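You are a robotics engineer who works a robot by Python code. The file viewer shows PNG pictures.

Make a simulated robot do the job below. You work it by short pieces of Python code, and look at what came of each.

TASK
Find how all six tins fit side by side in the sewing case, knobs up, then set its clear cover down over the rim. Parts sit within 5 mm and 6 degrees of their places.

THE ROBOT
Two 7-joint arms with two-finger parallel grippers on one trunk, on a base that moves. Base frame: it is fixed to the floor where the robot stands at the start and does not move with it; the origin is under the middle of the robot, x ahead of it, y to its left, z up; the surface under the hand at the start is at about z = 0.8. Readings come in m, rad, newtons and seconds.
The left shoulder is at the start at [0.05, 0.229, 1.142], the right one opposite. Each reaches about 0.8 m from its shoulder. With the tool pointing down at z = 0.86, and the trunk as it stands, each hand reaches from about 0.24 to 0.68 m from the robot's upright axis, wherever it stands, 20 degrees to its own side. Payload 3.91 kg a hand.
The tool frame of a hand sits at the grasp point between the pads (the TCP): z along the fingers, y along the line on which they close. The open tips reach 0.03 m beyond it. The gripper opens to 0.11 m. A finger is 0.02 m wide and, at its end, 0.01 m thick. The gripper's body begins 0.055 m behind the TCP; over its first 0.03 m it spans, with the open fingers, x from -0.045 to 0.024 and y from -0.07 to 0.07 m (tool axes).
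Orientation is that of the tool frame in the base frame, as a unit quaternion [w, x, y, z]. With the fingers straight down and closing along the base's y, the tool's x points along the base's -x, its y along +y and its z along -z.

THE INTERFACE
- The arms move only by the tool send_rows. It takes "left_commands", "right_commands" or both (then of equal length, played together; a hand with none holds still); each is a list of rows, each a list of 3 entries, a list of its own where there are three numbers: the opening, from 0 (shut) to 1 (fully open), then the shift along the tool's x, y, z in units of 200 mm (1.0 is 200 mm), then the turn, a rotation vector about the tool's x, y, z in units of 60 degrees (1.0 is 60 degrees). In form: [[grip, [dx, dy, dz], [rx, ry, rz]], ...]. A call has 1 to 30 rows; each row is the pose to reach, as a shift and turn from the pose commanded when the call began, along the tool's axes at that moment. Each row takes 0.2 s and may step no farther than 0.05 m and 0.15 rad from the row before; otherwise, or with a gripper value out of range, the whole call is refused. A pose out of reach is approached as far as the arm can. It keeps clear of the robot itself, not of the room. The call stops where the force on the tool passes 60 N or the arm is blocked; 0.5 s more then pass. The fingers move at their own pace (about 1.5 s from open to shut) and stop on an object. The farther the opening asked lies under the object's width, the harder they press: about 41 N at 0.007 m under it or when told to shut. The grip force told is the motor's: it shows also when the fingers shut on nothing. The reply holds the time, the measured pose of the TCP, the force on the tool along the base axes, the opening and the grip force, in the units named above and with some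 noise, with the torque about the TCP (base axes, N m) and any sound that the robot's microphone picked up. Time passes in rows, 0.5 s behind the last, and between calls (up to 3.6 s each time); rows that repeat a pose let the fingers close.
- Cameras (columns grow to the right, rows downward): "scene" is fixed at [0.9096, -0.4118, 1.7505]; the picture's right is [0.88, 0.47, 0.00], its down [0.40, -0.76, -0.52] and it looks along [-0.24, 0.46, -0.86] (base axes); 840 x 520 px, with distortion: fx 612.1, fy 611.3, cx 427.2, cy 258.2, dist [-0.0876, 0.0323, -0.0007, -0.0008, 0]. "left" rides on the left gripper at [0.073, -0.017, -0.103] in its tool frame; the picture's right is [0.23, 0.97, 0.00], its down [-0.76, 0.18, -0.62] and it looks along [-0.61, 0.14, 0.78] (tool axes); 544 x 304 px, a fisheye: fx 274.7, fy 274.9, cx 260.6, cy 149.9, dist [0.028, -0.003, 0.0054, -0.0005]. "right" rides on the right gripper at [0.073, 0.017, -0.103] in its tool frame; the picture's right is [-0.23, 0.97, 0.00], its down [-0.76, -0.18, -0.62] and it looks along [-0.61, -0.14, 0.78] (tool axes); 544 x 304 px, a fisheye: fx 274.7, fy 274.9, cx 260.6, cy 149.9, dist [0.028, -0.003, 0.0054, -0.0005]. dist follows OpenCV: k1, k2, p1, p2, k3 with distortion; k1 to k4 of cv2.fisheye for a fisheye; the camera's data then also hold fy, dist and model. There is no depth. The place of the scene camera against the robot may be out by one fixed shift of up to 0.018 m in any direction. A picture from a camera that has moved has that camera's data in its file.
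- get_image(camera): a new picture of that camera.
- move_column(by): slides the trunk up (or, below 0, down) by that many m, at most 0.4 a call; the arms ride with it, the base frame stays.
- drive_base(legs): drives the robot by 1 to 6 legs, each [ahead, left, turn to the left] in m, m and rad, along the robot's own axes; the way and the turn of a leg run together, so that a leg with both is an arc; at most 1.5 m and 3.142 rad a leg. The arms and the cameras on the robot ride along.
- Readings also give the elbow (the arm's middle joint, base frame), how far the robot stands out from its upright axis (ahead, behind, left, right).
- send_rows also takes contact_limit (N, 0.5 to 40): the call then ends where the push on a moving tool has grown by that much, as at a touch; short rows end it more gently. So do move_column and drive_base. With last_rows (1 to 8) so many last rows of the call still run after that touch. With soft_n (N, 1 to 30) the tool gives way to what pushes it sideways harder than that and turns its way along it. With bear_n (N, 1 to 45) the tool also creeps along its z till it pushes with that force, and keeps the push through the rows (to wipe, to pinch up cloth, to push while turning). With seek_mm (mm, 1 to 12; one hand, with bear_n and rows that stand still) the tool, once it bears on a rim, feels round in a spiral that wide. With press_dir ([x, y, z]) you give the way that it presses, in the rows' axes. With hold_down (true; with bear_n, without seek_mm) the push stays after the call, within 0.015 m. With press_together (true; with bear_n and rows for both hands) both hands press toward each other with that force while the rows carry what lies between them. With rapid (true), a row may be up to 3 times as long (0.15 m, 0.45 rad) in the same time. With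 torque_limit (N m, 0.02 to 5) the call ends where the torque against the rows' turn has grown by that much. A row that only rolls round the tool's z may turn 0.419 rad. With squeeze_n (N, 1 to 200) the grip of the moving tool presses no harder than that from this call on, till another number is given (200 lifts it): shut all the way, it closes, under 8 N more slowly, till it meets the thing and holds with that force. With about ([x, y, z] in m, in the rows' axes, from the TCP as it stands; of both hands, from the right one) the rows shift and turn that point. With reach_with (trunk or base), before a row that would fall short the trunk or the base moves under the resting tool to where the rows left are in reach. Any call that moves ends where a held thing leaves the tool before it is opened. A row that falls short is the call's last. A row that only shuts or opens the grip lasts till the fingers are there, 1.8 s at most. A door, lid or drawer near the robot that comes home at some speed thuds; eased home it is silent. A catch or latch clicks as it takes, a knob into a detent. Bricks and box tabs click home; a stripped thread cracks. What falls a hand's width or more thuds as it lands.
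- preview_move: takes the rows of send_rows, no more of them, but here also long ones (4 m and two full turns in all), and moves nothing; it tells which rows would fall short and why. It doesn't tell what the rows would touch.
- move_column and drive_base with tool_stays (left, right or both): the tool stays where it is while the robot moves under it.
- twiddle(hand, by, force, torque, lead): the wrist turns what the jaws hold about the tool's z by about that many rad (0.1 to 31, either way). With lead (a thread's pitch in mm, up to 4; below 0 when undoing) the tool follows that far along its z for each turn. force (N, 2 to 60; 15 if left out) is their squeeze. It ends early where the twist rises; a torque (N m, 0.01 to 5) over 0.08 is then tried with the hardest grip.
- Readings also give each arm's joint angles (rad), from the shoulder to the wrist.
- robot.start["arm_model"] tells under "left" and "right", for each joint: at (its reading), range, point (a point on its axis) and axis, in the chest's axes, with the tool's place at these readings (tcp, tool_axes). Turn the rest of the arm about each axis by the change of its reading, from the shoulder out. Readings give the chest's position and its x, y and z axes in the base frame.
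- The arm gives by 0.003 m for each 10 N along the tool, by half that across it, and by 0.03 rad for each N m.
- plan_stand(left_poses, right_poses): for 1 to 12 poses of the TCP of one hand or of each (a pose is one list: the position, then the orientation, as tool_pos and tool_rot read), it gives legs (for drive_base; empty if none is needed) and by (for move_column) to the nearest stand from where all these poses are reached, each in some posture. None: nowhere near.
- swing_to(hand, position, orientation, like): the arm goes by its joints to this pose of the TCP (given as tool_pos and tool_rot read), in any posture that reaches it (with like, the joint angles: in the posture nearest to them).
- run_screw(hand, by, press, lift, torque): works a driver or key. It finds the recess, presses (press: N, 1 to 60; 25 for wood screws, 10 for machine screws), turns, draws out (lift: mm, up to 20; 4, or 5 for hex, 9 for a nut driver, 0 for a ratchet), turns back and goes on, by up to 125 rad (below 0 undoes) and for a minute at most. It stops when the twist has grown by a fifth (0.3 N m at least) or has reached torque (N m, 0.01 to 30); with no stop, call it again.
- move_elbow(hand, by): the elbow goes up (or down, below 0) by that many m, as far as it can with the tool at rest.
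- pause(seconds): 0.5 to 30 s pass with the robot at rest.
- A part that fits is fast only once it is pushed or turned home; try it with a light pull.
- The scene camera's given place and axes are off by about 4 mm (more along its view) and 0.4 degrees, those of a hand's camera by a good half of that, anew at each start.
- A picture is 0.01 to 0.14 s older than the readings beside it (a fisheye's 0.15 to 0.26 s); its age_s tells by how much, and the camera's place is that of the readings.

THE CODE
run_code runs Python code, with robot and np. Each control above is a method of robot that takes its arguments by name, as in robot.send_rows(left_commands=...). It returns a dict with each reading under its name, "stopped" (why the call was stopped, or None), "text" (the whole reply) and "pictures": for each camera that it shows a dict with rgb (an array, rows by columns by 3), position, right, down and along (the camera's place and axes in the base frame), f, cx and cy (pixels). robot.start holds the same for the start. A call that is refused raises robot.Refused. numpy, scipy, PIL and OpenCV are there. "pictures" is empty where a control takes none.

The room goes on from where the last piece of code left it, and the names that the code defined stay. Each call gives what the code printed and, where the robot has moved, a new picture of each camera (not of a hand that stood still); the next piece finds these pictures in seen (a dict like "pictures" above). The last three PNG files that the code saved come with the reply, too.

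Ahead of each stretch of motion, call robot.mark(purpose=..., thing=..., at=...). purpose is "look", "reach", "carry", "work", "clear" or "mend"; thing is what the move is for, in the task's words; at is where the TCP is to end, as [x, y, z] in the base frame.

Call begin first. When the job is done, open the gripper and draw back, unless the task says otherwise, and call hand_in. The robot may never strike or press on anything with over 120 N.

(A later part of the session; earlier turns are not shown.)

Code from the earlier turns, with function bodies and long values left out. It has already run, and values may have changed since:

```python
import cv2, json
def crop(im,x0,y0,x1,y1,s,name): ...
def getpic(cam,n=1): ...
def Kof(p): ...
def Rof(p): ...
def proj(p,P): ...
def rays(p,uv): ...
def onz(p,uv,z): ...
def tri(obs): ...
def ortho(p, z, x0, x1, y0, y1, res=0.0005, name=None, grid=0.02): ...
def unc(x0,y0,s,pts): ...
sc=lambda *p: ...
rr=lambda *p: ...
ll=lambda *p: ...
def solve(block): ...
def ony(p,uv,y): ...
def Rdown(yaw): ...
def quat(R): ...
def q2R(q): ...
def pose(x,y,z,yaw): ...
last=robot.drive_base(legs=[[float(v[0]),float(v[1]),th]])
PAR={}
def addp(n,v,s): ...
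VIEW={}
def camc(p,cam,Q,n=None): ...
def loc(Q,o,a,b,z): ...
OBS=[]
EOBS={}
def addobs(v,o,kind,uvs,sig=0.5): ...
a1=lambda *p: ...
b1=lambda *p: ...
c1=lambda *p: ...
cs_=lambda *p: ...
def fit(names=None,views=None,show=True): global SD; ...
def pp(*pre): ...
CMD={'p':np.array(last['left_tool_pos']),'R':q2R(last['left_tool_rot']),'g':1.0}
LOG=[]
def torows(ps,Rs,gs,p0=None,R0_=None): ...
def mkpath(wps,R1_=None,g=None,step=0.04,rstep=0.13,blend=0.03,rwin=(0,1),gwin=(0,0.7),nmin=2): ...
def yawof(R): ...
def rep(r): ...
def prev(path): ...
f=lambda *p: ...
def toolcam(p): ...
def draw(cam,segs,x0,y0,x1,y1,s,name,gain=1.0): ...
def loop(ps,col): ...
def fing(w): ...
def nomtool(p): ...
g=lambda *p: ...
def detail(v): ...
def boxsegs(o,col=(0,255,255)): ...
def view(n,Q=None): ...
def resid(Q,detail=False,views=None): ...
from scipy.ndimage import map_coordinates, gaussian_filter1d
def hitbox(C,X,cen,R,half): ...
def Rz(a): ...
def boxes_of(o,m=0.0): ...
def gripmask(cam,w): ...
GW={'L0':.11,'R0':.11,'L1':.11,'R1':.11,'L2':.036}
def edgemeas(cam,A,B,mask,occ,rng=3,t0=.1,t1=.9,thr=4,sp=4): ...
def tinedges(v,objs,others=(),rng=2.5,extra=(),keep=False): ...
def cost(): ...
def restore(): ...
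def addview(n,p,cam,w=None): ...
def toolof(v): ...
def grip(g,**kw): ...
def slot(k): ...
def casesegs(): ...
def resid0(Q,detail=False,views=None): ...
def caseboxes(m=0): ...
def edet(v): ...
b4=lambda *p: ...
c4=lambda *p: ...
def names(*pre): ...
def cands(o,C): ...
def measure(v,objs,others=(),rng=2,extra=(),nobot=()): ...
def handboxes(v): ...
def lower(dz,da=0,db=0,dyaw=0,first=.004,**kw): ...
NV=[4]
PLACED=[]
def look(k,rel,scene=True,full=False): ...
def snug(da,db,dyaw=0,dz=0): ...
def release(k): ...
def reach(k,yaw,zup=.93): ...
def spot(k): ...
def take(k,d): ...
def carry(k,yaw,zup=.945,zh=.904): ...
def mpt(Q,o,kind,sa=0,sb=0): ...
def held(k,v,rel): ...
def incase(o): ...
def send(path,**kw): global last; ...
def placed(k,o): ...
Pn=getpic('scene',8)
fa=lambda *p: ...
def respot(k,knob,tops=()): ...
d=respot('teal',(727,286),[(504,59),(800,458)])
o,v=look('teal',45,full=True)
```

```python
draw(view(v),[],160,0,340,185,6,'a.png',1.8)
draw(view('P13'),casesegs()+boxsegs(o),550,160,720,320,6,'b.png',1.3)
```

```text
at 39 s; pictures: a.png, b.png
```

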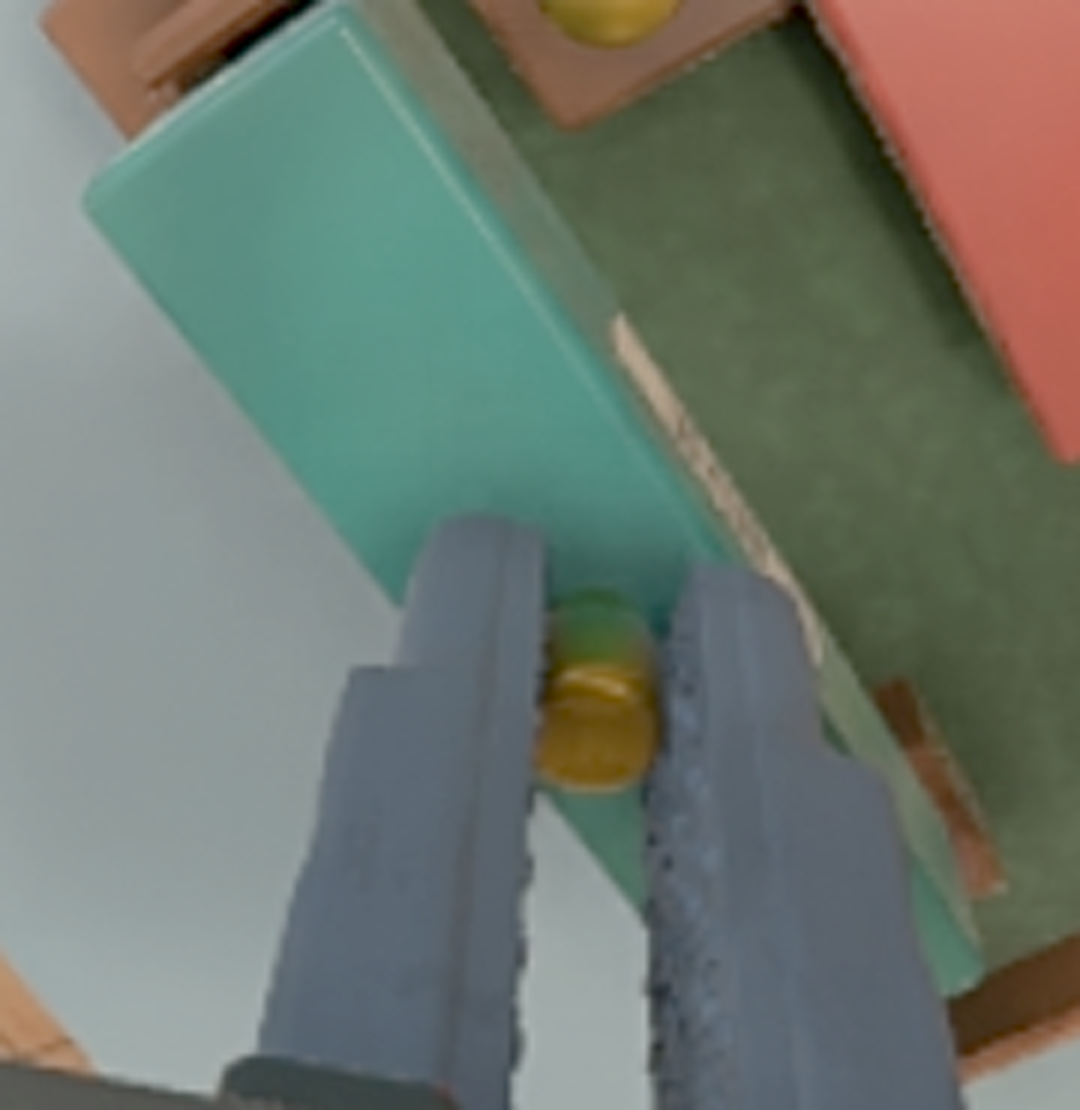

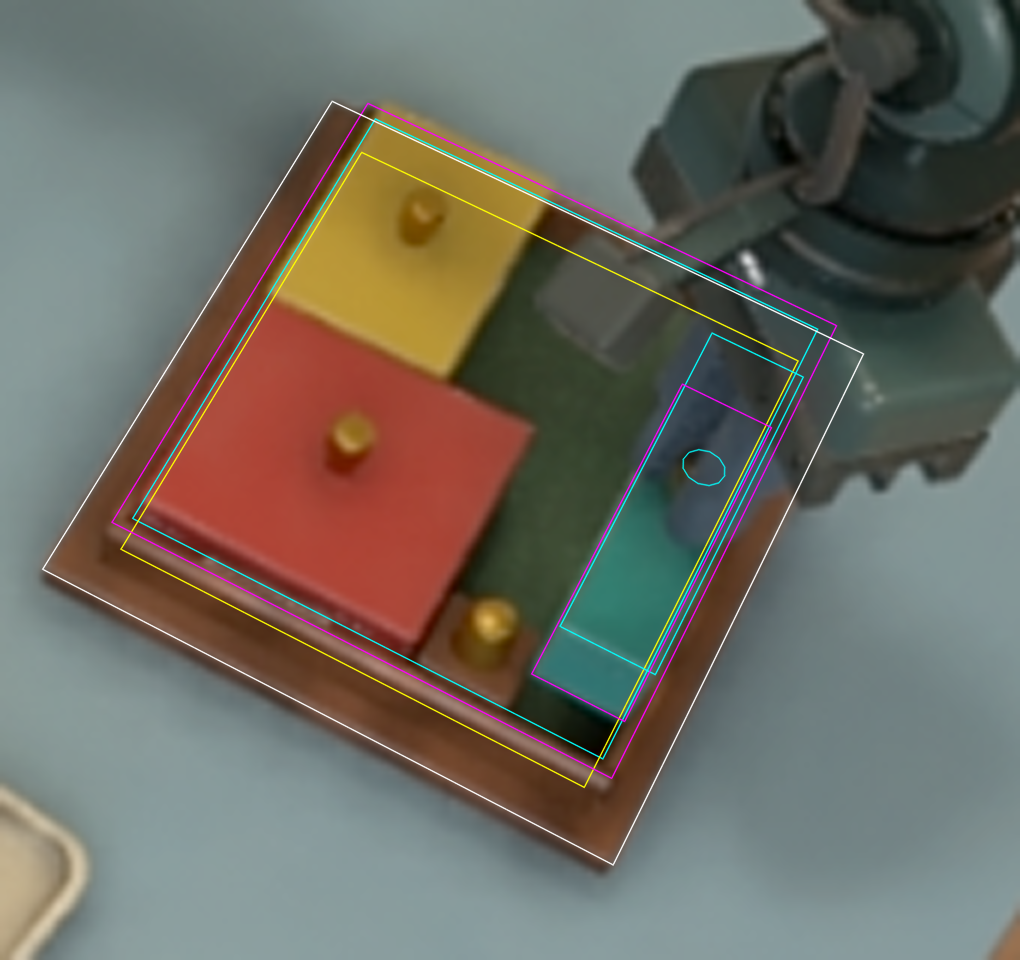

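```python
fz=lambda *p: unc(160,0,6,p)
HP={'teal':[('knob',fz((596,733)),.4),('top',fz((989,974),(79,200)),.6)]}
for kind,uv,s in HP['teal']: addobs(v,o,kind,uv,s)
addobs(v,'case','base',fz((38,22)),.7); addobs(v,'case','thi_t',fz((573,135)),.7); addobs(v,'case','pin_t',fz((1007,888)),1); addobs(v,'case','pin_b',fz((905,676)),1)
held1=held
def held(k,v,rel):
    o=held1(k,v,rel)
    for kind,uv,s in HP.get(k,[]): addobs(v,o,kind,uv,s)
    return o
fit(show=False); measure(v,['case',o]+PLACED,rng=2,nobot=PLACED); fit(show=False)
pt,Rt=toolof(v); print(incase(o),Rt.T@(mpt(PAR,o,'top')-pt)); pp(o,'cell','gap','z','h','kh','cgap','wall','bgap'); detail(v); edet(v); edet('P13'); print([incase(x) for x in PLACED])
```

```text
[ 0.04 -0.06 -0.12 38.32] [ 0.0002 -0.0002  0.0312]
cell 30.0(0.1); gap 1.6(0.1); zt 831.4(0.5); h 26.3(0.2); kh 16.3(0.3); cgap -0.5(0.3); wall 4.5(0.3); zr 829.8(0.4); zb 809.5(0.5); zf 812.8(0.4); bgap 0.8(0.2); zk 830.1(0.7); z0 801.8(0.5); teal@L13_x 1007.8(0.4); teal@L13_y 268.9(0.5); teal@L13_z 877.4(0.5); teal@L13_a 85.00(0.19); teal@L13_u -1.8(4.4); teal@L13_w -1.9(4.4)
('teal@L13', 'knob', 0, 0) [-0.0839 -0.9488]
('teal@L13', 'top', 1, 1) [-0.5524 -0.1701]
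('teal@L13', 'top', -1, -1) [-1.1131 -0.2947]
('case', 'base', 1, -1) [-0.846   0.1397]
('case', 'thi_t', 1, 1) [-0.9608  2.3175]
('case', 'pin_t', -1, 1) [ 0.6579 -0.4135]
('case', 'pin_b', -1, -1) [ 0.371  -0.6075]
   ('case', 'floor') [0 1] 14 -0.08 0.19
   ('case', 'in') [ 0 -1] 2 -0.05 0.33
   ('case', 'out') [0 1] 14 0.02 0.10
   ('case', 'base') [1 0] 2 -0.03 0.02
   ('teal@L13', 'top') [ 0 -1] 13 -0.08 0.08
   ('teal@L13', 'bot') [0 1] 18 -0.23 0.20
   ('teal@L13', 'bot') [-1  0] 5 0.10 0.03
   ('yellow@case', 'top') [1 0] 13 -0.08 0.06
   ('yellow@case', 'top') [0 1] 20 -0.08 0.20
   ('red@case', 'top') [0 1] 18 0.02 0.13
   ('red@case', 'top') [-1  0] 5 0.18 0.06
   ('case', 'in') [ 0 -1] 6 -0.10 0.66
   ('case', 'base') [1 0] 12 0.04 0.09
   ('case', 'base') [-1  0] 21 -0.04 0.13
   ('case', 'baseb') [ 0 -1] 23 0.06 0.06
   ('teal@L13', 'top') [ 0 -1] 4 0.06 0.10
   ('teal@L13', 'bot') [0 1] 8 0.50 0.21
   ('teal@L13', 'bot') [-1  0] 2 0.50 0.03
   ('yellow@case', 'top') [1 0] 5 0.19 0.09
   ('yellow@case', 'top') [0 1] 8 -0.07 0.04
   ('red@case', 'top') [0 1] 10 -0.06 0.30
   ('red@case', 'top') [-1  0] 8 -0.36 0.12
[array([-0.52, -0.11, -0.22, -0.33]), array([-0.61,  0.2 ,  0.09,  1.02])]
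at 39 s; pictures: none, as the robot has not moved
```

```python
OBS[:]=[x for x in OBS if x[2]!='thi_t']
lower(.017,0,0,0,contact_limit=4)
o,v=look('teal',45,full=True)
```

```text
stop None pos [1.0087, 0.2677, 0.8906] cmd [1.0079 0.2688 0.889 ] yaw 40.35 z [-0.0026  0.0012] F [0.2, 0.1, -0.2] T [0.0, 0.0, 0.01] w 0.0117 24.1 q [1.349, 1.599, -1.581, 1.089, -1.457, 1.37, -1.915] chest 1.1419
  > left joints allow a turn about the tool's z of: [1.047, -4.887]
L14 in case [-0.08 -1.36 -0.15 20.96] in tool [ 0.0002 -0.0003  0.0313] tool z [-0.0011  0.0063]
   ('case', 'floor') [0 1] 14 -0.20 0.12
   ('case', 'out') [0 1] 15 0.03 0.15
   ('case', 'base') [1 0] 2 0.10 0.07
   ('teal@L14', 'top') [ 0 -1] 14 -0.09 0.12
   ('teal@L14', 'bot') [0 1] 19 -0.05 0.19
   ('teal@L14', 'bot') [-1  0] 5 0.17 0.02
   ('yellow@case', 'top') [1 0] 13 0.03 0.05
   ('yellow@case', 'top') [0 1] 21 0.31 0.14
   ('red@case', 'top') [0 1] 19 0.08 0.19
   ('red@case', 'top') [-1  0] 8 -0.39 0.05
at 40 s; pictures: scene, left, a.png
```

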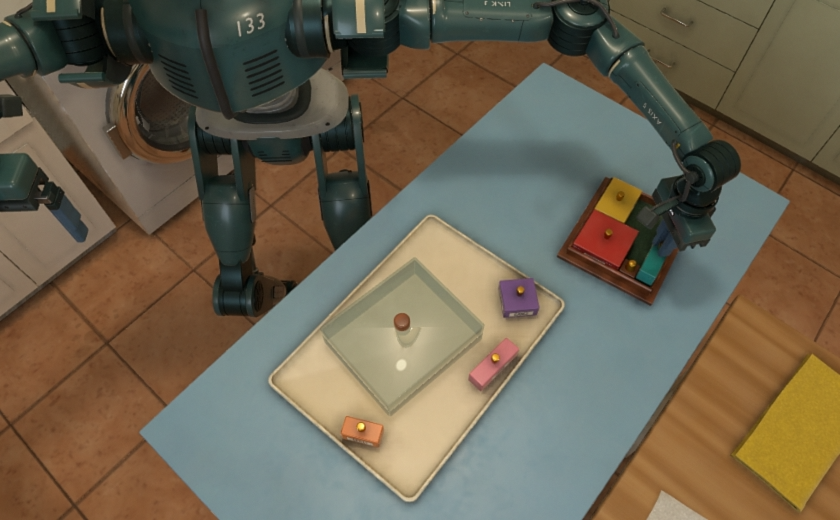

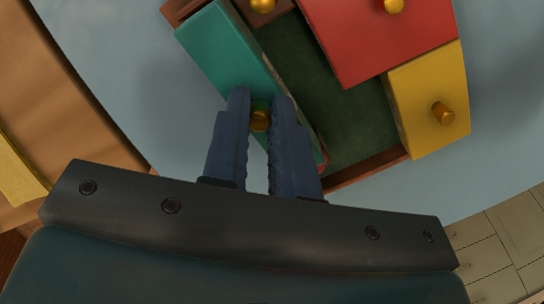

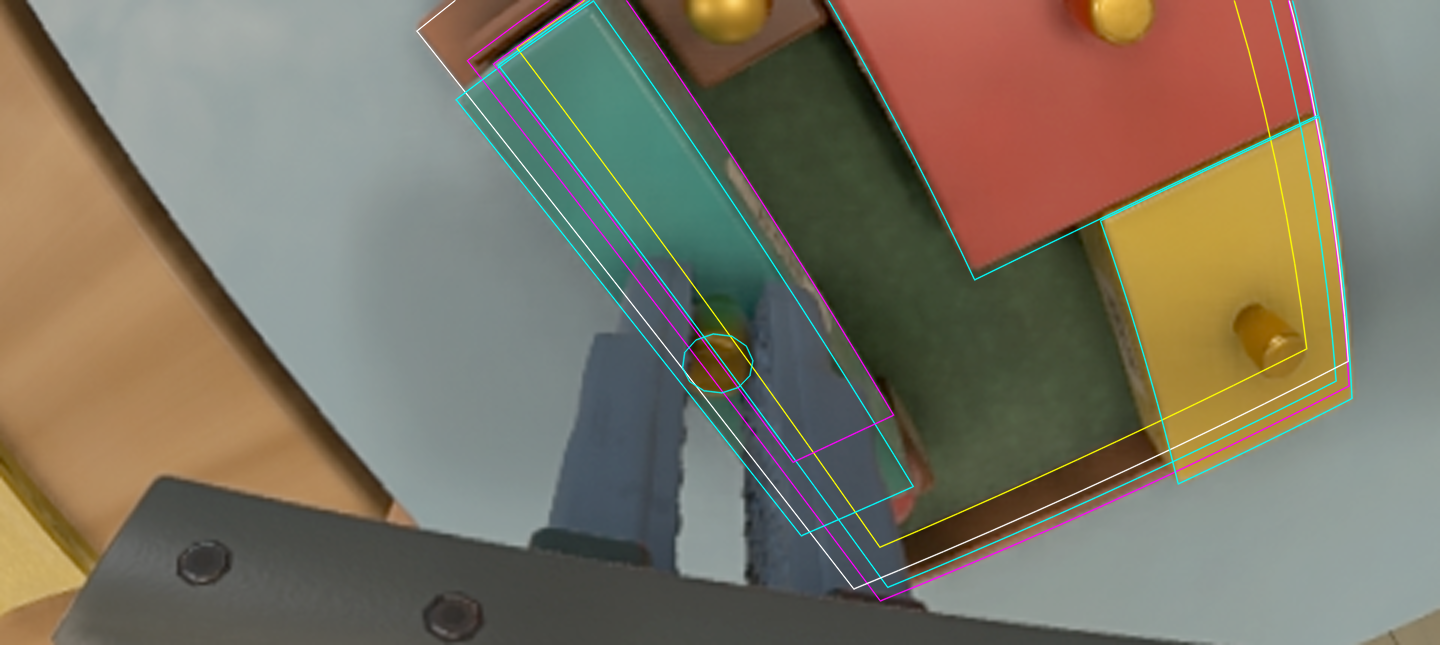

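```python
draw(view(v),[],150,0,310,70,9,'a.png',1.8)
draw(view(v),[],300,0,480,200,6,'b.png',1.5)
```

```text
at 40 s; pictures: a.png, b.png
```

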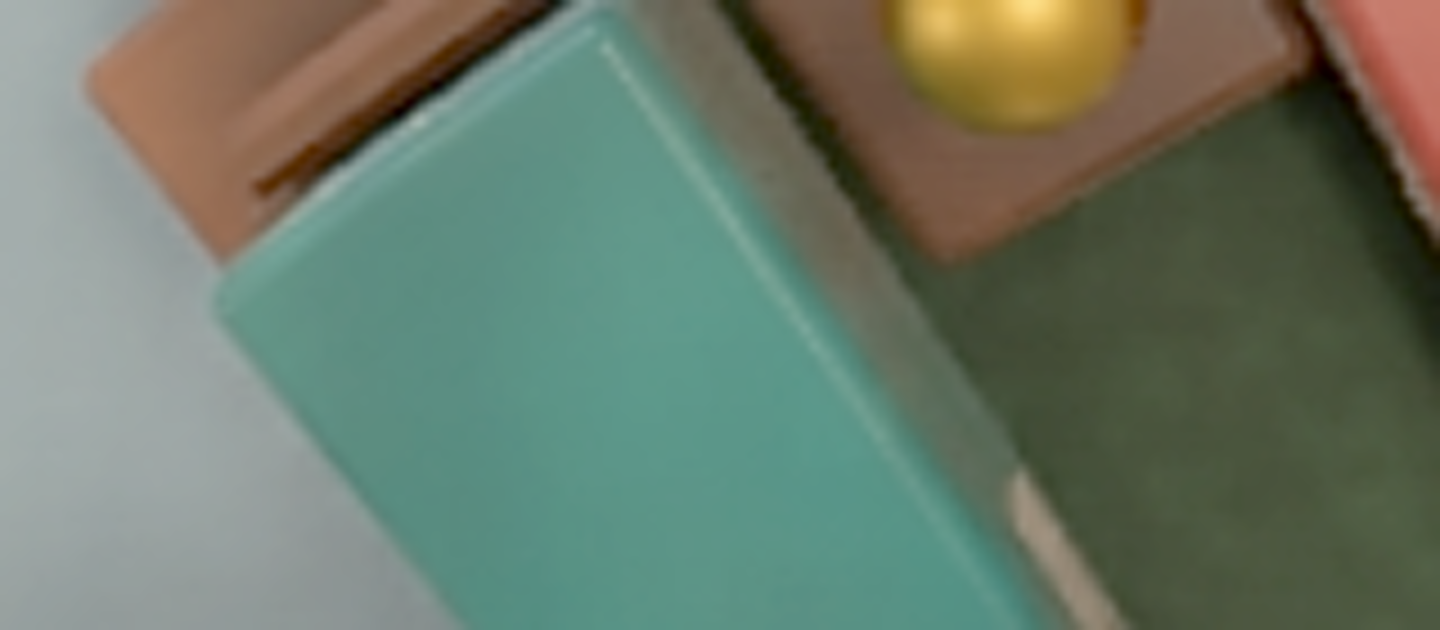

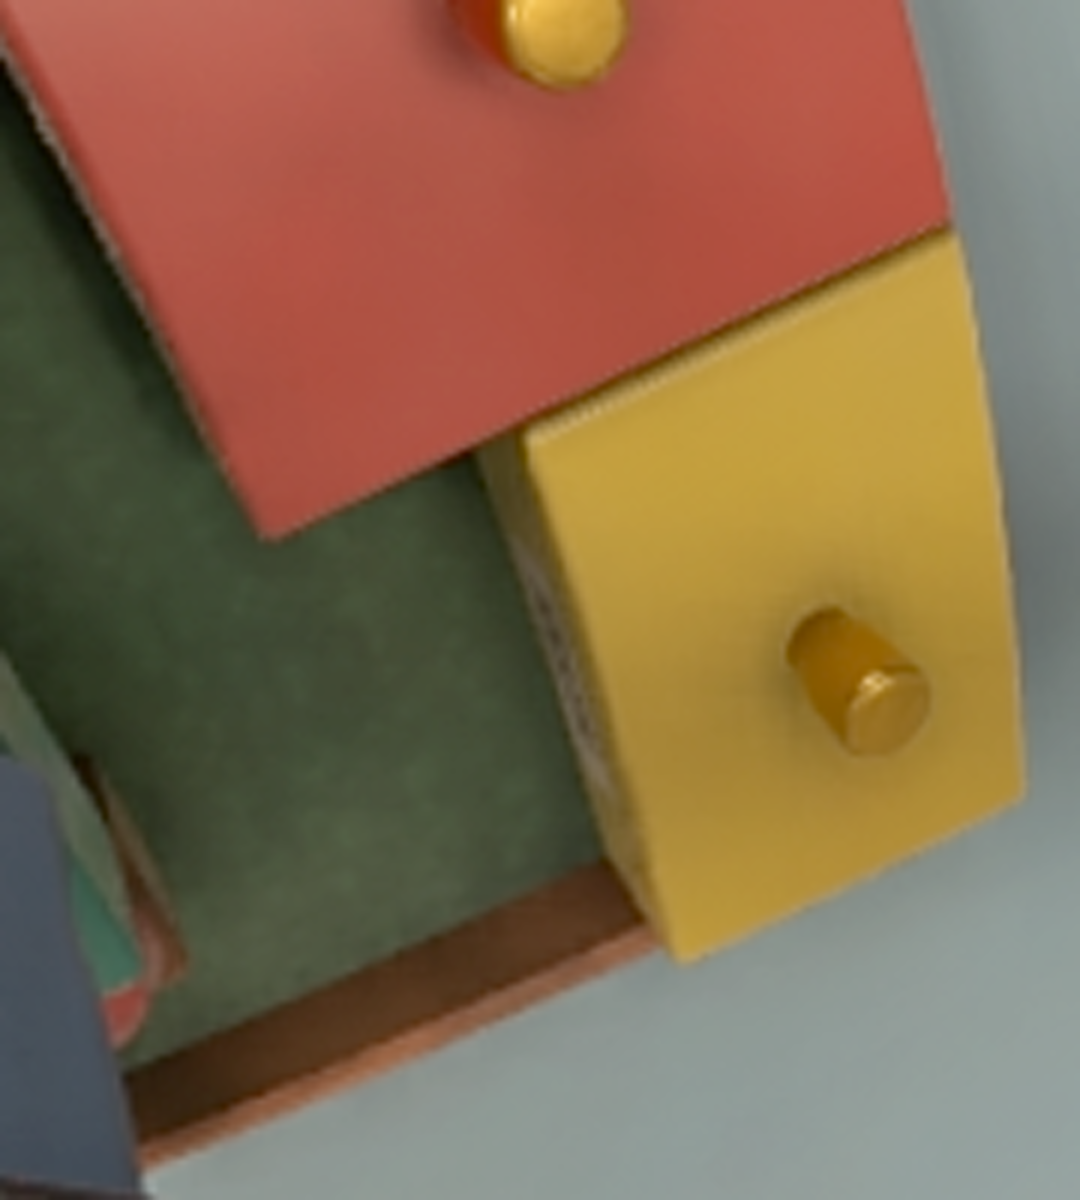

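```python
def edgemeas(cam,A,B,mask,occ,rng=3,t0=.1,t1=.9,thr=4,sp=4,inside=None):
    L=np.linalg.norm(np.diff(proj(cam,[A,B]),axis=0)); n=int(max(2,min(30,L*(t1-t0)/sp)))
    t=np.linspace(t0,t1,n); X=np.outer(1-t,A)+np.outer(t,B); uv=proj(cam,X)
    tg=proj(cam,X+(B-A)*1e-3)-uv; tg/=np.linalg.norm(tg,axis=1)[:,None]; nn=np.c_[-tg[:,1],tg[:,0]]
    if inside is not None:
        rng=max(rng,3.5)
        if (proj(cam,inside)[0]-uv[n//2])@nn[n//2]>0: nn=-nn
    H,W=cam['rgb'].shape[:2]; ok=(uv[:,0]>4)&(uv[:,0]<W-5)&(uv[:,1]>4)&(uv[:,1]<H-5)
    for b in occ: ok&=~hitbox(cam['position'],X,*b)
    out=[]; s=np.arange(-rng-1,rng+1.01,.25); im=cam['rgb'].astype(np.float32)
    for i in np.where(ok)[0]:
        if mask is not None and mask[int(round(uv[i,1])),int(round(uv[i,0]))]: continue
        G=(uv[i]+s[:,None,None]*nn[i]+np.linspace(-2,2,5)[None,:,None]*tg[i]).astype(np.float32)
        pr=cv2.remap(im,G[...,0],G[...,1],cv2.INTER_CUBIC).mean(1)
        gr=np.linalg.norm(gaussian_filter1d(pr,2 if inside is None else 1.3,axis=0,order=1),axis=1)*4
        j=4+np.argmax(gr[4:-4])
        if inside is not None:
            js=[k for k in range(4,len(s)-4) if gr[k]>=gr[k-1] and gr[k]>=gr[k+1] and gr[k]>max(.4*gr[j],8)]
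            if js: j=js[0]
        if gr[j]<thr or gr[j]<gr[j-1] or gr[j]<gr[j+1]: continue
        d=s[j]+.25*.5*(gr[j-1]-gr[j+1])/(gr[j-1]-2*gr[j]+gr[j+1]-1e-9)
        out.append((t[i],uv[i]+d*nn[i],nn[i],d))
    if not out: return None
    return dict(t=np.array([o[0] for o in out]),uv=np.array([o[1] for o in out]),n=np.array([o[2] for o in out]),d=np.array([o[3] for o in out]))
from scipy.stats import theilslopes
def measure(v,objs,others=(),rng=2,extra=(),nobot=()):
    cam=view(v); sc_=VIEW[v][1]=='scene'; mask=None if sc_ else gripmask(VIEW[v][1],GW[v]); E=[]
    im=cam['rgb'].astype(np.float32); camrg=dict(cam); rg=(im[...,0]-im[...,1])/(im[...,0]+im[...,1]+30)*100; camrg['rgb']=np.dstack([rg]*3)
    bx=lambda x,m: caseboxes(m) if x=='case' else boxes_of(x,m)
    for o in objs:
        occ=bx(o,0)+sum([bx(x,.004 if sc_ else .002) for x in list(objs)+list(others) if x!=o],[])+list(extra)
        if sc_ and o!='case': occ+=[(b[0],b[1],b[2]+[0,0,.004]) for x in objs if x not in(o,'case') for b in boxes_of(x,.006)[:1]]
        for c in cands(o,cam['position']):
            if o in nobot and c['a'][1]=='bot': continue
            if sc_ and c['a'][1]=='in' and PLACED: continue
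            k=PAR[c['rp']]*c['k'] if 'rp' in c else 0
            A,B=mpt(PAR,*c['a'])+k,mpt(PAR,*c['b'])+k; t0=.0045/np.linalg.norm(B-A)
            ins=mpt(PAR,o,'top') if c['a'][1]=='top' and not sc_ else None
            e=edgemeas(camrg if c['a'][1] in('floor','in','pin_b','thi_b') else cam,A,B,mask,[(b[0],b[1],b[2]-.0007) for b in occ],rng,t0,1-t0,thr=2.5,inside=ins)
            if e is None or len(e['t'])<2: continue
            if len(e['t'])>3:
                s_,i_=theilslopes(e['d'],e['t'])[:2]; ok=np.abs(e['d']-s_*e['t']-i_)<.5
                if ok.sum()<2: continue
                e={kk:vv[ok] for kk,vv in e.items()}
            e.update(c,sig=0.2*np.sqrt(1+len(e['t'])/2)); E.append(e)
    EOBS[v]=E
addobs(v,'case','base',unc(150,0,9,[(74,80)]),.5); addobs(v,'red@case','knob',unc(300,0,6,[(566,25)]),.5); addobs(v,'yellow@case','knob',unc(300,0,6,[(887,713)]),.5)
for it in range(2):
    measure('L11',['case','red@L11','yellow@case'],nobot=PLACED)
    for n in(13,14):
        measure(f'L{n}',['case',f'teal@L{n}']+PLACED,nobot=PLACED); measure(f'P{n}',['case',f'teal@L{n}']+PLACED,nobot=PLACED,extra=handboxes(f'L{n}'))
    fit(show=False)
print(incase(o),incase('teal@L13'),[incase(x) for x in PLACED]); pp(o,'cell','gap','z','h','kh','cgap','wall','bgap','ledge'); detail(v); edet(v)
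```

```text
[ 0.11 -0.42 -0.01 20.11] [-0.02  0.59 -0.09 37.93] [array([-0.42, -0.01, -0.23, -0.47]), array([ 0.01, -0.48, -0.21, -0.23])]
cell 30.0(0.1); gap 1.7(0.1); zt 831.8(0.5); h 26.3(0.2); kh 16.7(0.2); cgap -0.8(0.3); wall 4.6(0.3); ledge 12.4(0.2); zr 830.2(0.4); zb 810.2(0.4); zf 813.2(0.4); bgap 0.6(0.2); zk 830.9(0.8); z0 802.3(0.4); teal@L14_x 1007.5(0.4); teal@L14_y 268.6(0.5); teal@L14_z 859.7(0.5); teal@L14_a 85.11(0.18); teal@L14_u -3.3(4.3); teal@L14_w -0.0(4.3)
('teal@L14', 'knob', 0, 0) [-0.1974 -0.803 ]
('teal@L14', 'top', 1, 1) [-0.4131 -0.2216]
('teal@L14', 'top', -1, -1) [-1.2396 -0.3132]
('case', 'base', 1, -1) [-0.1836  0.2467]
('red@case', 'knob', 0, 0) [-0.4589 -0.5766]
('yellow@case', 'knob', 0, 0) [-0.3312  0.1783]
   ('case', 'floor') [0 1] 14 -0.14 0.11
   ('case', 'out') [0 1] 14 0.05 0.15
   ('case', 'base') [1 0] 2 0.07 0.03
   ('teal@L14', 'top') [ 0 -1] 14 -0.05 0.12
   ('teal@L14', 'bot') [0 1] 19 -0.07 0.19
   ('teal@L14', 'bot') [-1  0] 5 0.13 0.02
   ('yellow@case', 'top') [1 0] 13 0.07 0.08
   ('yellow@case', 'top') [0 1] 19 0.12 0.17
   ('red@case', 'top') [0 1] 28 -0.08 0.15
   ('red@case', 'top') [-1  0] 7 -0.19 0.06
at 40 s; pictures: none, as the robot has not moved
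```

```python
lower(.024,0,.5,0,first=.002,contact_limit=4)
o,v=look('teal',45,full=True)
```

```text
stop stopped in row 6 (left hand): the force on the tool changed by as much as was asked; the commanded pose now lies on the row's line, as far along as the tool got pos [1.0084, 0.2697, 0.8703] cmd [1.008  0.2693 0.8687] yaw 40.35 z [-0.0007  0.0019] F [0.1, 0.1, -0.5] T [-0.06, 0.01, 0.0] w 0.0117 23.9 q [1.306, 1.583, -1.611, 1.072, -1.419, 1.306, -1.923] chest 1.1419
  > left joints allow a turn about the tool's z of: [1.047, -4.887]
  > stopped in row 6 (left hand): the force on the tool changed by as much as was asked; the commanded pose now lies on the row's line, as far along as the tool got
L15 in case [-0.05  1.11  0.08 -1.67] in tool [-0.0001 -0.      0.031 ] tool z [-0.0018  0.0051]
   ('case', 'floor') [0 1] 14 -0.15 0.09
   ('case', 'out') [0 1] 10 0.07 0.10
   ('case', 'base') [ 0 -1] 2 0.58 0.02
   ('case', 'base') [1 0] 13 0.09 0.10
   ('case', 'pin_b') [-1  0] 4 0.32 0.16
   ('case', 'floor') [ 0 -1] 3 -0.25 0.01
   ('teal@L15', 'top') [ 0 -1] 13 0.08 0.13
   ('teal@L15', 'bot') [0 1] 14 -0.03 0.21
   ('yellow@case', 'top') [1 0] 14 0.09 0.13
   ('yellow@case', 'top') [0 1] 18 0.06 0.13
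   ('red@case', 'top') [0 1] 30 0.04 0.17
   ('red@case', 'top') [-1  0] 9 -0.13 0.06
at 42 s; pictures: scene, left, a.png
```

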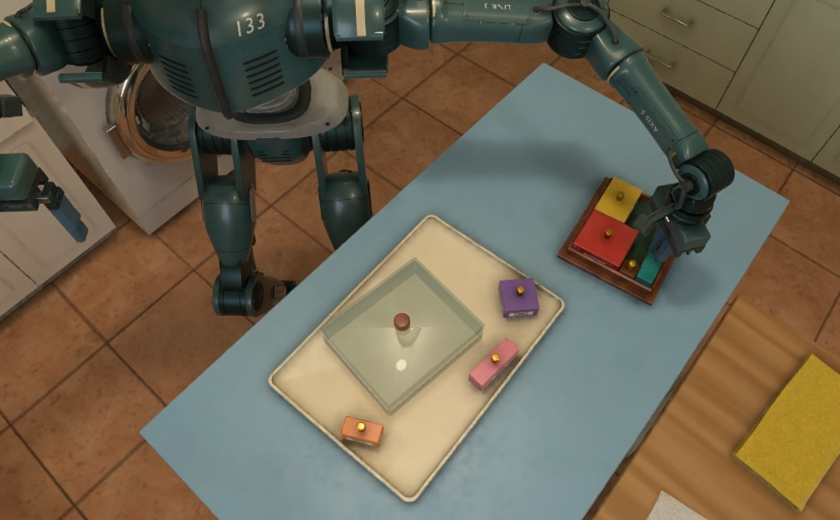

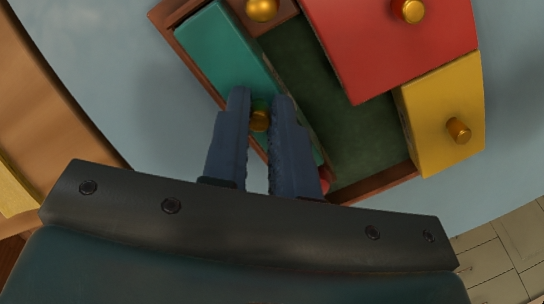

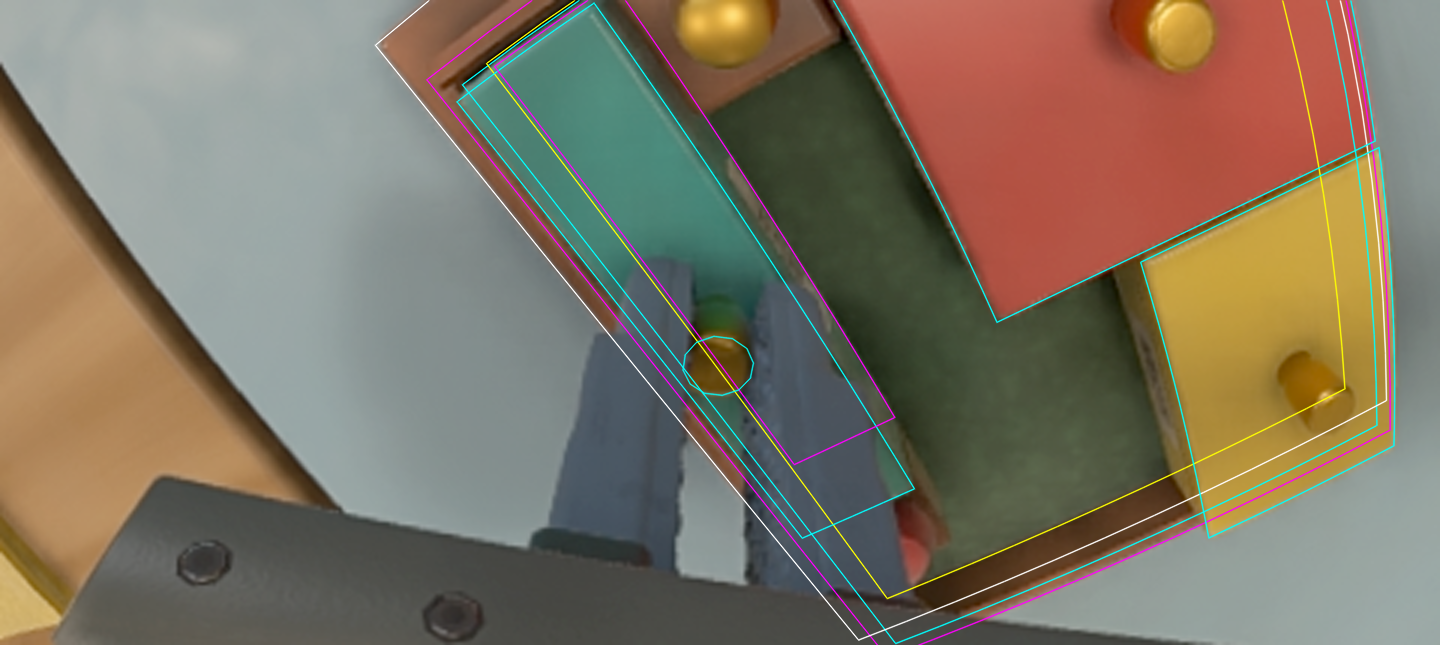

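```python
release('teal'); placed('teal',o)
CMD['p']=np.array(last['left_tool_pos'])
reach('pink',np.degrees(PAR['pink_a'])-45)
d=spot('pink')
```

```text
stop None pos [1.0084, 0.2698, 0.8703] cmd [1.008  0.2693 0.8687] yaw 40.35 z [-0.0007  0.0019] F [-0.3, -0.7, -0.6] T [-0.01, 0.01, 0.02] w 0.0287 0.1 q [1.306, 1.583, -1.611, 1.072, -1.419, 1.306, -1.925] chest 1.1419
  > left joints allow a turn about the tool's z of: [1.047, -4.887]
15 every row is in reach
stop None pos [0.8367, -0.0408, 0.8906] cmd [ 0.8383 -0.0402  0.893 ] yaw 27.88 z [0.0039 0.0092] F [-0.2, 0.8, 0.1] T [0.01, -0.06, -0.01] w 0.0315 0.1 q [1.367, 1.098, -1.477, 1.494, -1.66, 1.485, -1.213] chest 1.1411
  > left joints allow a turn about the tool's z of: [1.745, -4.189]
L16/edge 0.15 0.4; tips/pt 0.20 0.4;
L16 move [ 0.0004  0.0005 -0.0286] tin in tool [-0.0001  0.0002  0.0614] rel yaw 44.8356181447855
   ('purple', 'top') [1 0] 7 0.06 0.19
   ('purple', 'top') [0 1] 11 -0.03 0.12
   ('pink', 'top') [ 0 -1] 19 -0.04 0.13
at 46 s; pictures: scene, left, a.png
```

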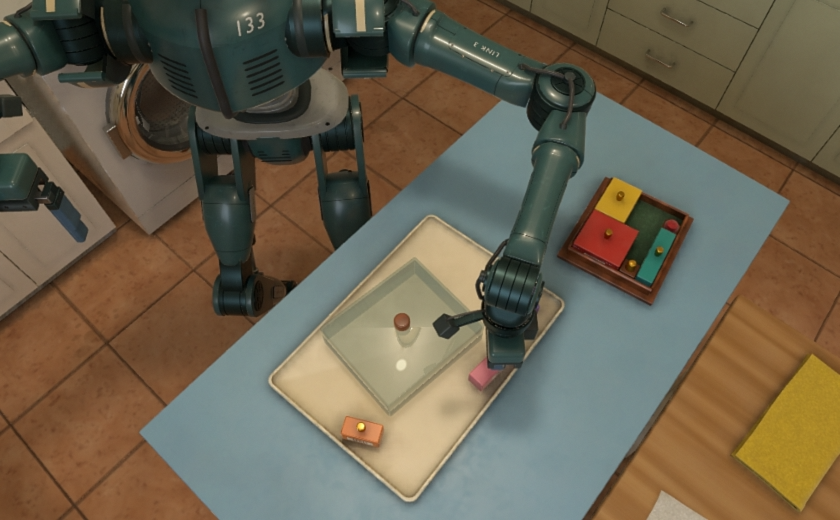

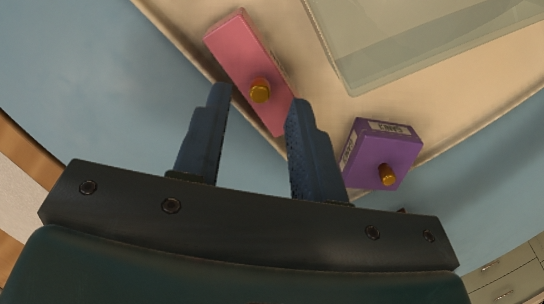

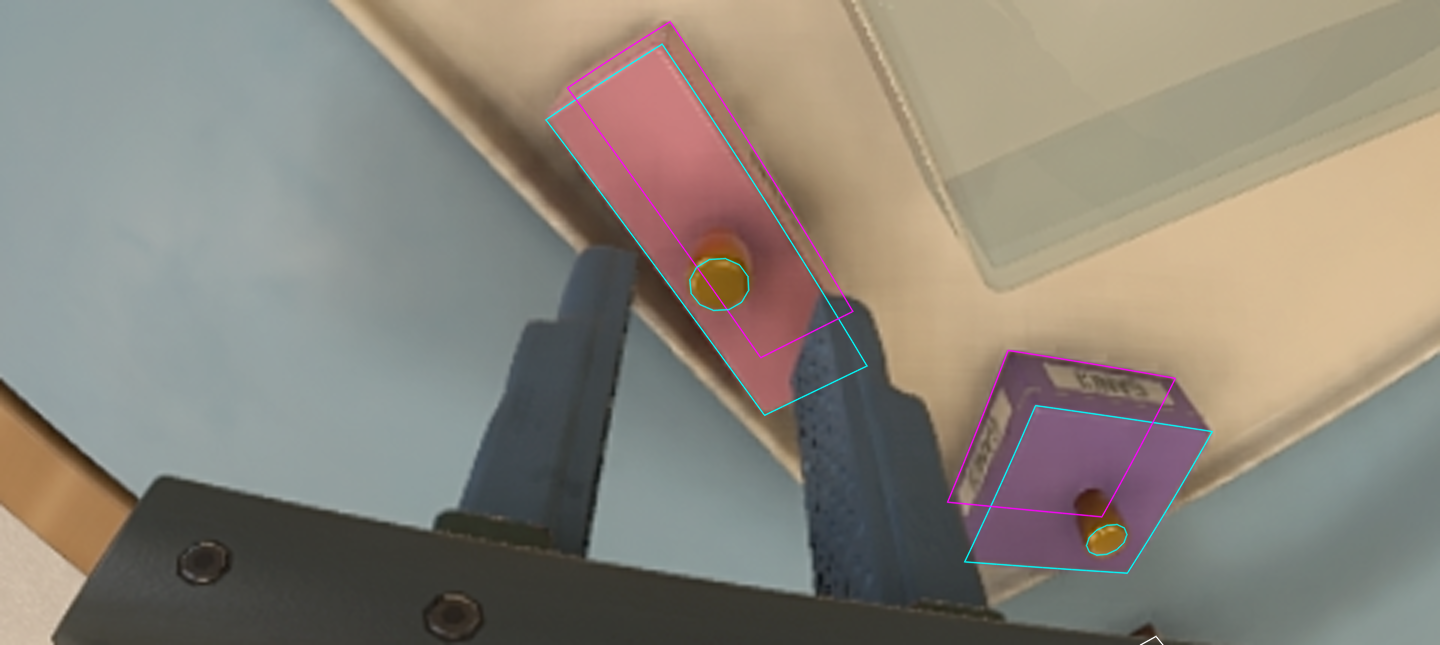

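```python
CMD['p']=np.array(last['left_tool_pos'])
take('pink',d+[0,0,.0007])
carry('pink',yawof(CMD['R'])+np.degrees(PAR['case_a']-PAR['pink_a'])+180,zup=.955,zh=.904)
o,v=look('pink',45,full=True)
draw(view(v),[],160,0,340,185,6,'b.png',1.8)
```

```text
stop None pos [0.8388, -0.0394, 0.8645] cmd [ 0.8371 -0.0403  0.8627] yaw 27.88 z [0.002  0.0087] F [-0.9, -0.4, 0.0] T [-0.01, 0.02, -0.03] w 0.0315 0.2 q [1.316, 1.087, -1.491, 1.473, -1.677, 1.424, -1.22] chest 1.1411
  > left joints allow a turn about the tool's z of: [1.745, -4.189]
stop None pos [0.8389, -0.0399, 0.8642] cmd [ 0.8371 -0.0403  0.8627] yaw 28.13 z [0.0053 0.0034] F [-0.2, -0.8, 0.2] T [-0.01, 0.02, 0.03] w 0.0115 25.1 q [1.314, 1.091, -1.489, 1.478, -1.681, 1.417, -1.216] chest 1.1411
  > left joints allow a turn about the tool's z of: [1.745, -4.189]
25 every row is in reach
stop None pos [0.988, 0.3761, 0.9077] cmd [0.9865 0.376  0.904 ] yaw 129.95 z [-0.0019  0.0053] F [1.2, 0.9, -1.2] T [0.02, 0.05, 0.02] w 0.0115 24.9 q [1.428, 1.833, -1.644, 1.143, -1.452, 1.395, -0.527] chest 1.1415
  > left joints allow a turn about the tool's z of: [2.443, -3.491]
L17 in case [ 0.88  0.22 -0.2  35.69] in tool [ 0.0011 -0.0006  0.0327] tool z [0.0002 0.0041]
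   ('case', 'base') [0 1] 3 -0.02 0.06
   ('case', 'baseb') [1 0] 2 -0.20 0.01
   ('pink@L17', 'top') [ 0 -1] 12 0.14 0.14
   ('pink@L17', 'bot') [0 1] 25 0.11 0.14
   ('pink@L17', 'bot') [-1  0] 7 0.03 0.04
   ('yellow@case', 'top') [0 1] 18 -0.10 0.08
   ('yellow@case', 'top') [-1  0] 12 0.14 0.12
   ('red@case', 'top') [ 0 -1] 21 -0.15 0.06
   ('red@case', 'top') [-1  0] 21 0.17 0.08
   ('teal@case', 'top') [0 1] 4 -0.15 0.06
at 53 s; pictures: scene, left, a.png, b.png
```

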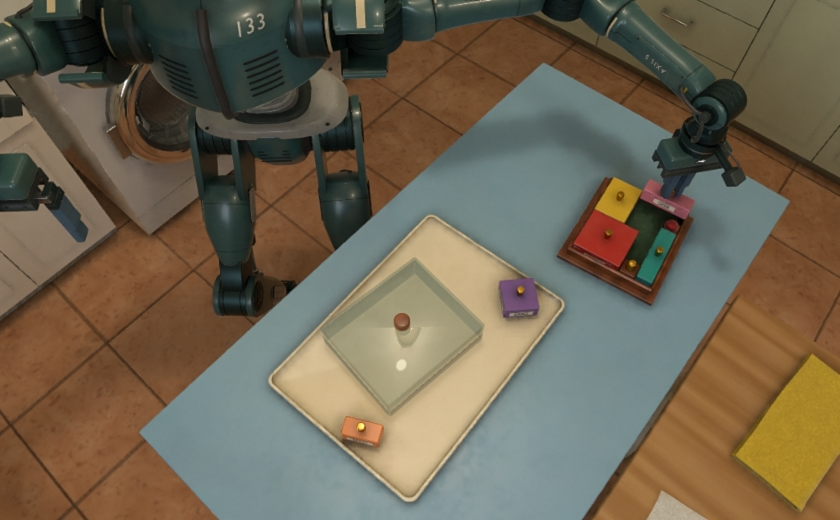

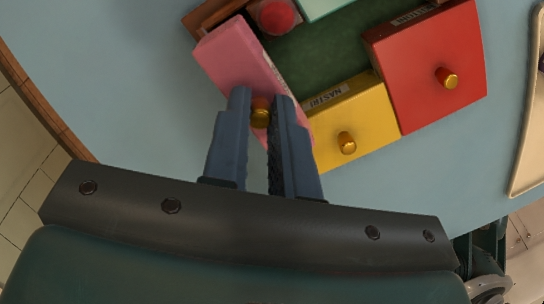

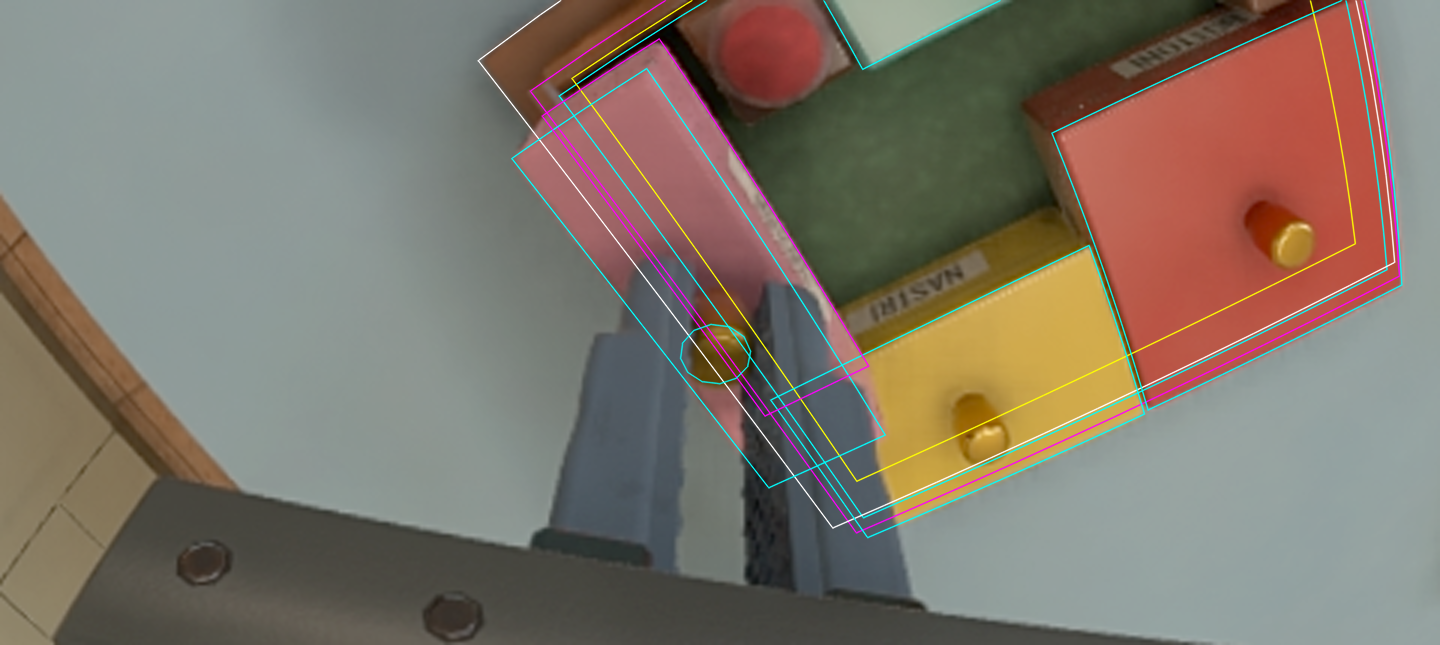

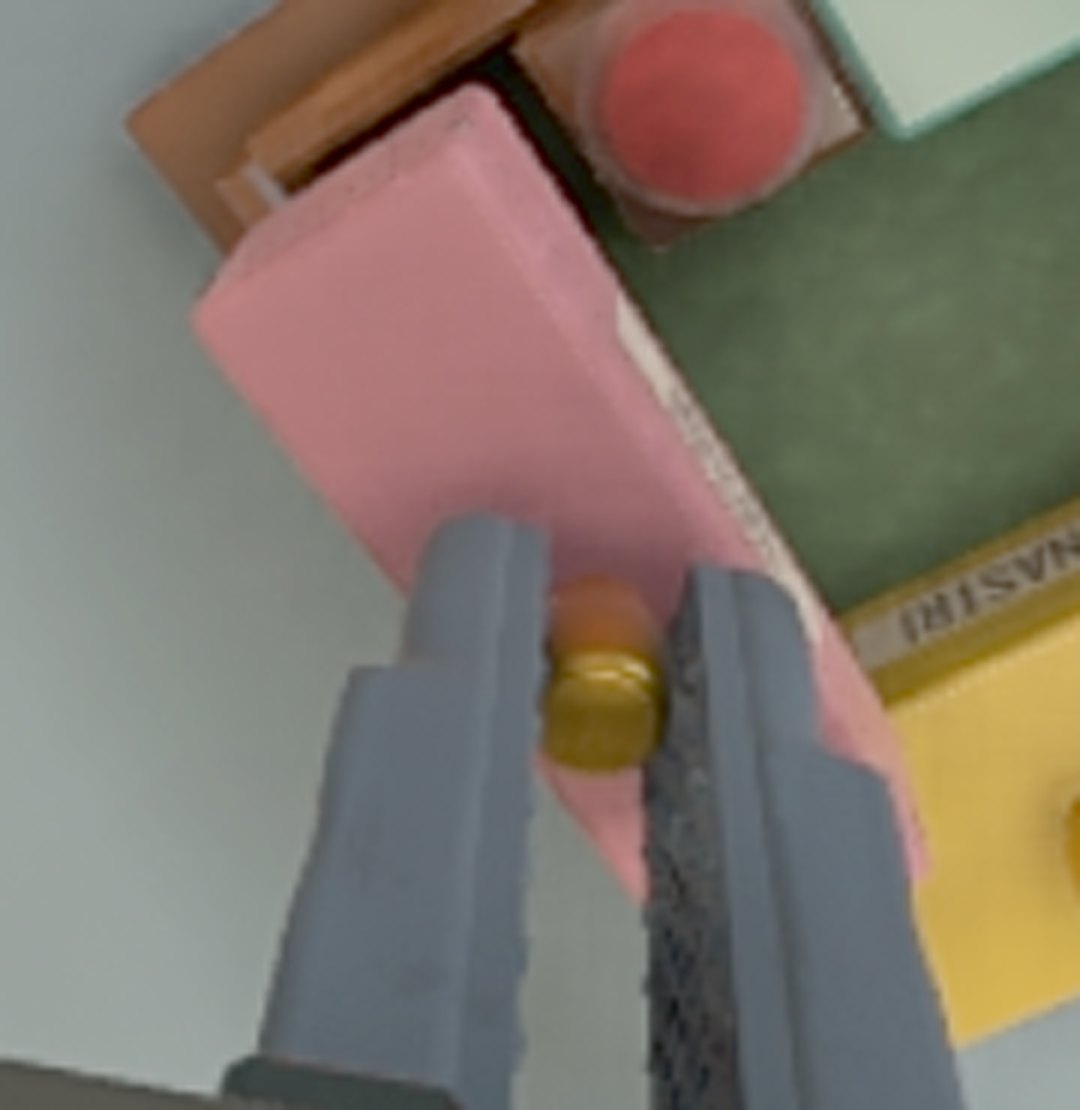

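```python
def addheld(k,knob,tops):
    HP[k]=[('knob',fz(knob),.4),('top',fz(*tops),.8)]
    for kind,uv,s in HP[k]: addobs(v,o,kind,uv,s)
    fit(show=False); pt,Rt=toolof(v); e=incase(o); print(e,Rt.T@(mpt(PAR,o,'top')-pt),[incase(x) for x in PLACED]); return e
e=addheld('pink',(602,713),[(186,319),(935,880)])
assert abs(e[0])<2 and abs(e[1])<2
lower((e[3]-21)*1e-3,-e[0]-.3,-e[1],-e[2]*.5,contact_limit=4)
o,v=look('pink',45,full=True)
```

```text
[ 0.94  0.13 -0.28 36.14] [ 0.0013 -0.0002  0.0319] [array([-0.33,  0.02, -0.23, -0.58]), array([-0.23,  0.19, -0.26, -0.94]), array([ 0.36,  1.06, -0.54, -0.94])]
stop None pos [0.987, 0.3756, 0.8924] cmd [0.9853 0.376  0.8889] yaw 129.95 z [-0.0019  0.0053] F [0.0, 0.9, -0.1] T [0.0, 0.02, 0.01] w 0.0115 24.7 q [1.414, 1.824, -1.693, 1.141, -1.422, 1.342, -0.529] chest 1.1415
  > left joints allow a turn about the tool's z of: [2.443, -3.491]
L18 in case [-0.47  0.01 -0.14 20.45] in tool [ 0.0014 -0.0003  0.0318] tool z [-0.0011  0.0046]
   ('case', 'base') [0 1] 3 -0.10 0.07
   ('case', 'baseb') [1 0] 3 -0.14 0.02
   ('pink@L18', 'top') [ 0 -1] 8 0.10 0.15
   ('pink@L18', 'bot') [0 1] 14 -0.03 0.10
   ('pink@L18', 'bot') [-1  0] 8 0.10 0.04
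   ('yellow@case', 'top') [0 1] 19 -0.10 0.08
   ('yellow@case', 'top') [-1  0] 12 0.10 0.13
   ('red@case', 'top') [ 0 -1] 23 -0.12 0.10
   ('red@case', 'top') [-1  0] 22 0.15 0.08
   ('teal@case', 'top') [0 1] 7 -0.13 0.17
at 55 s; pictures: scene, left, a.png
```

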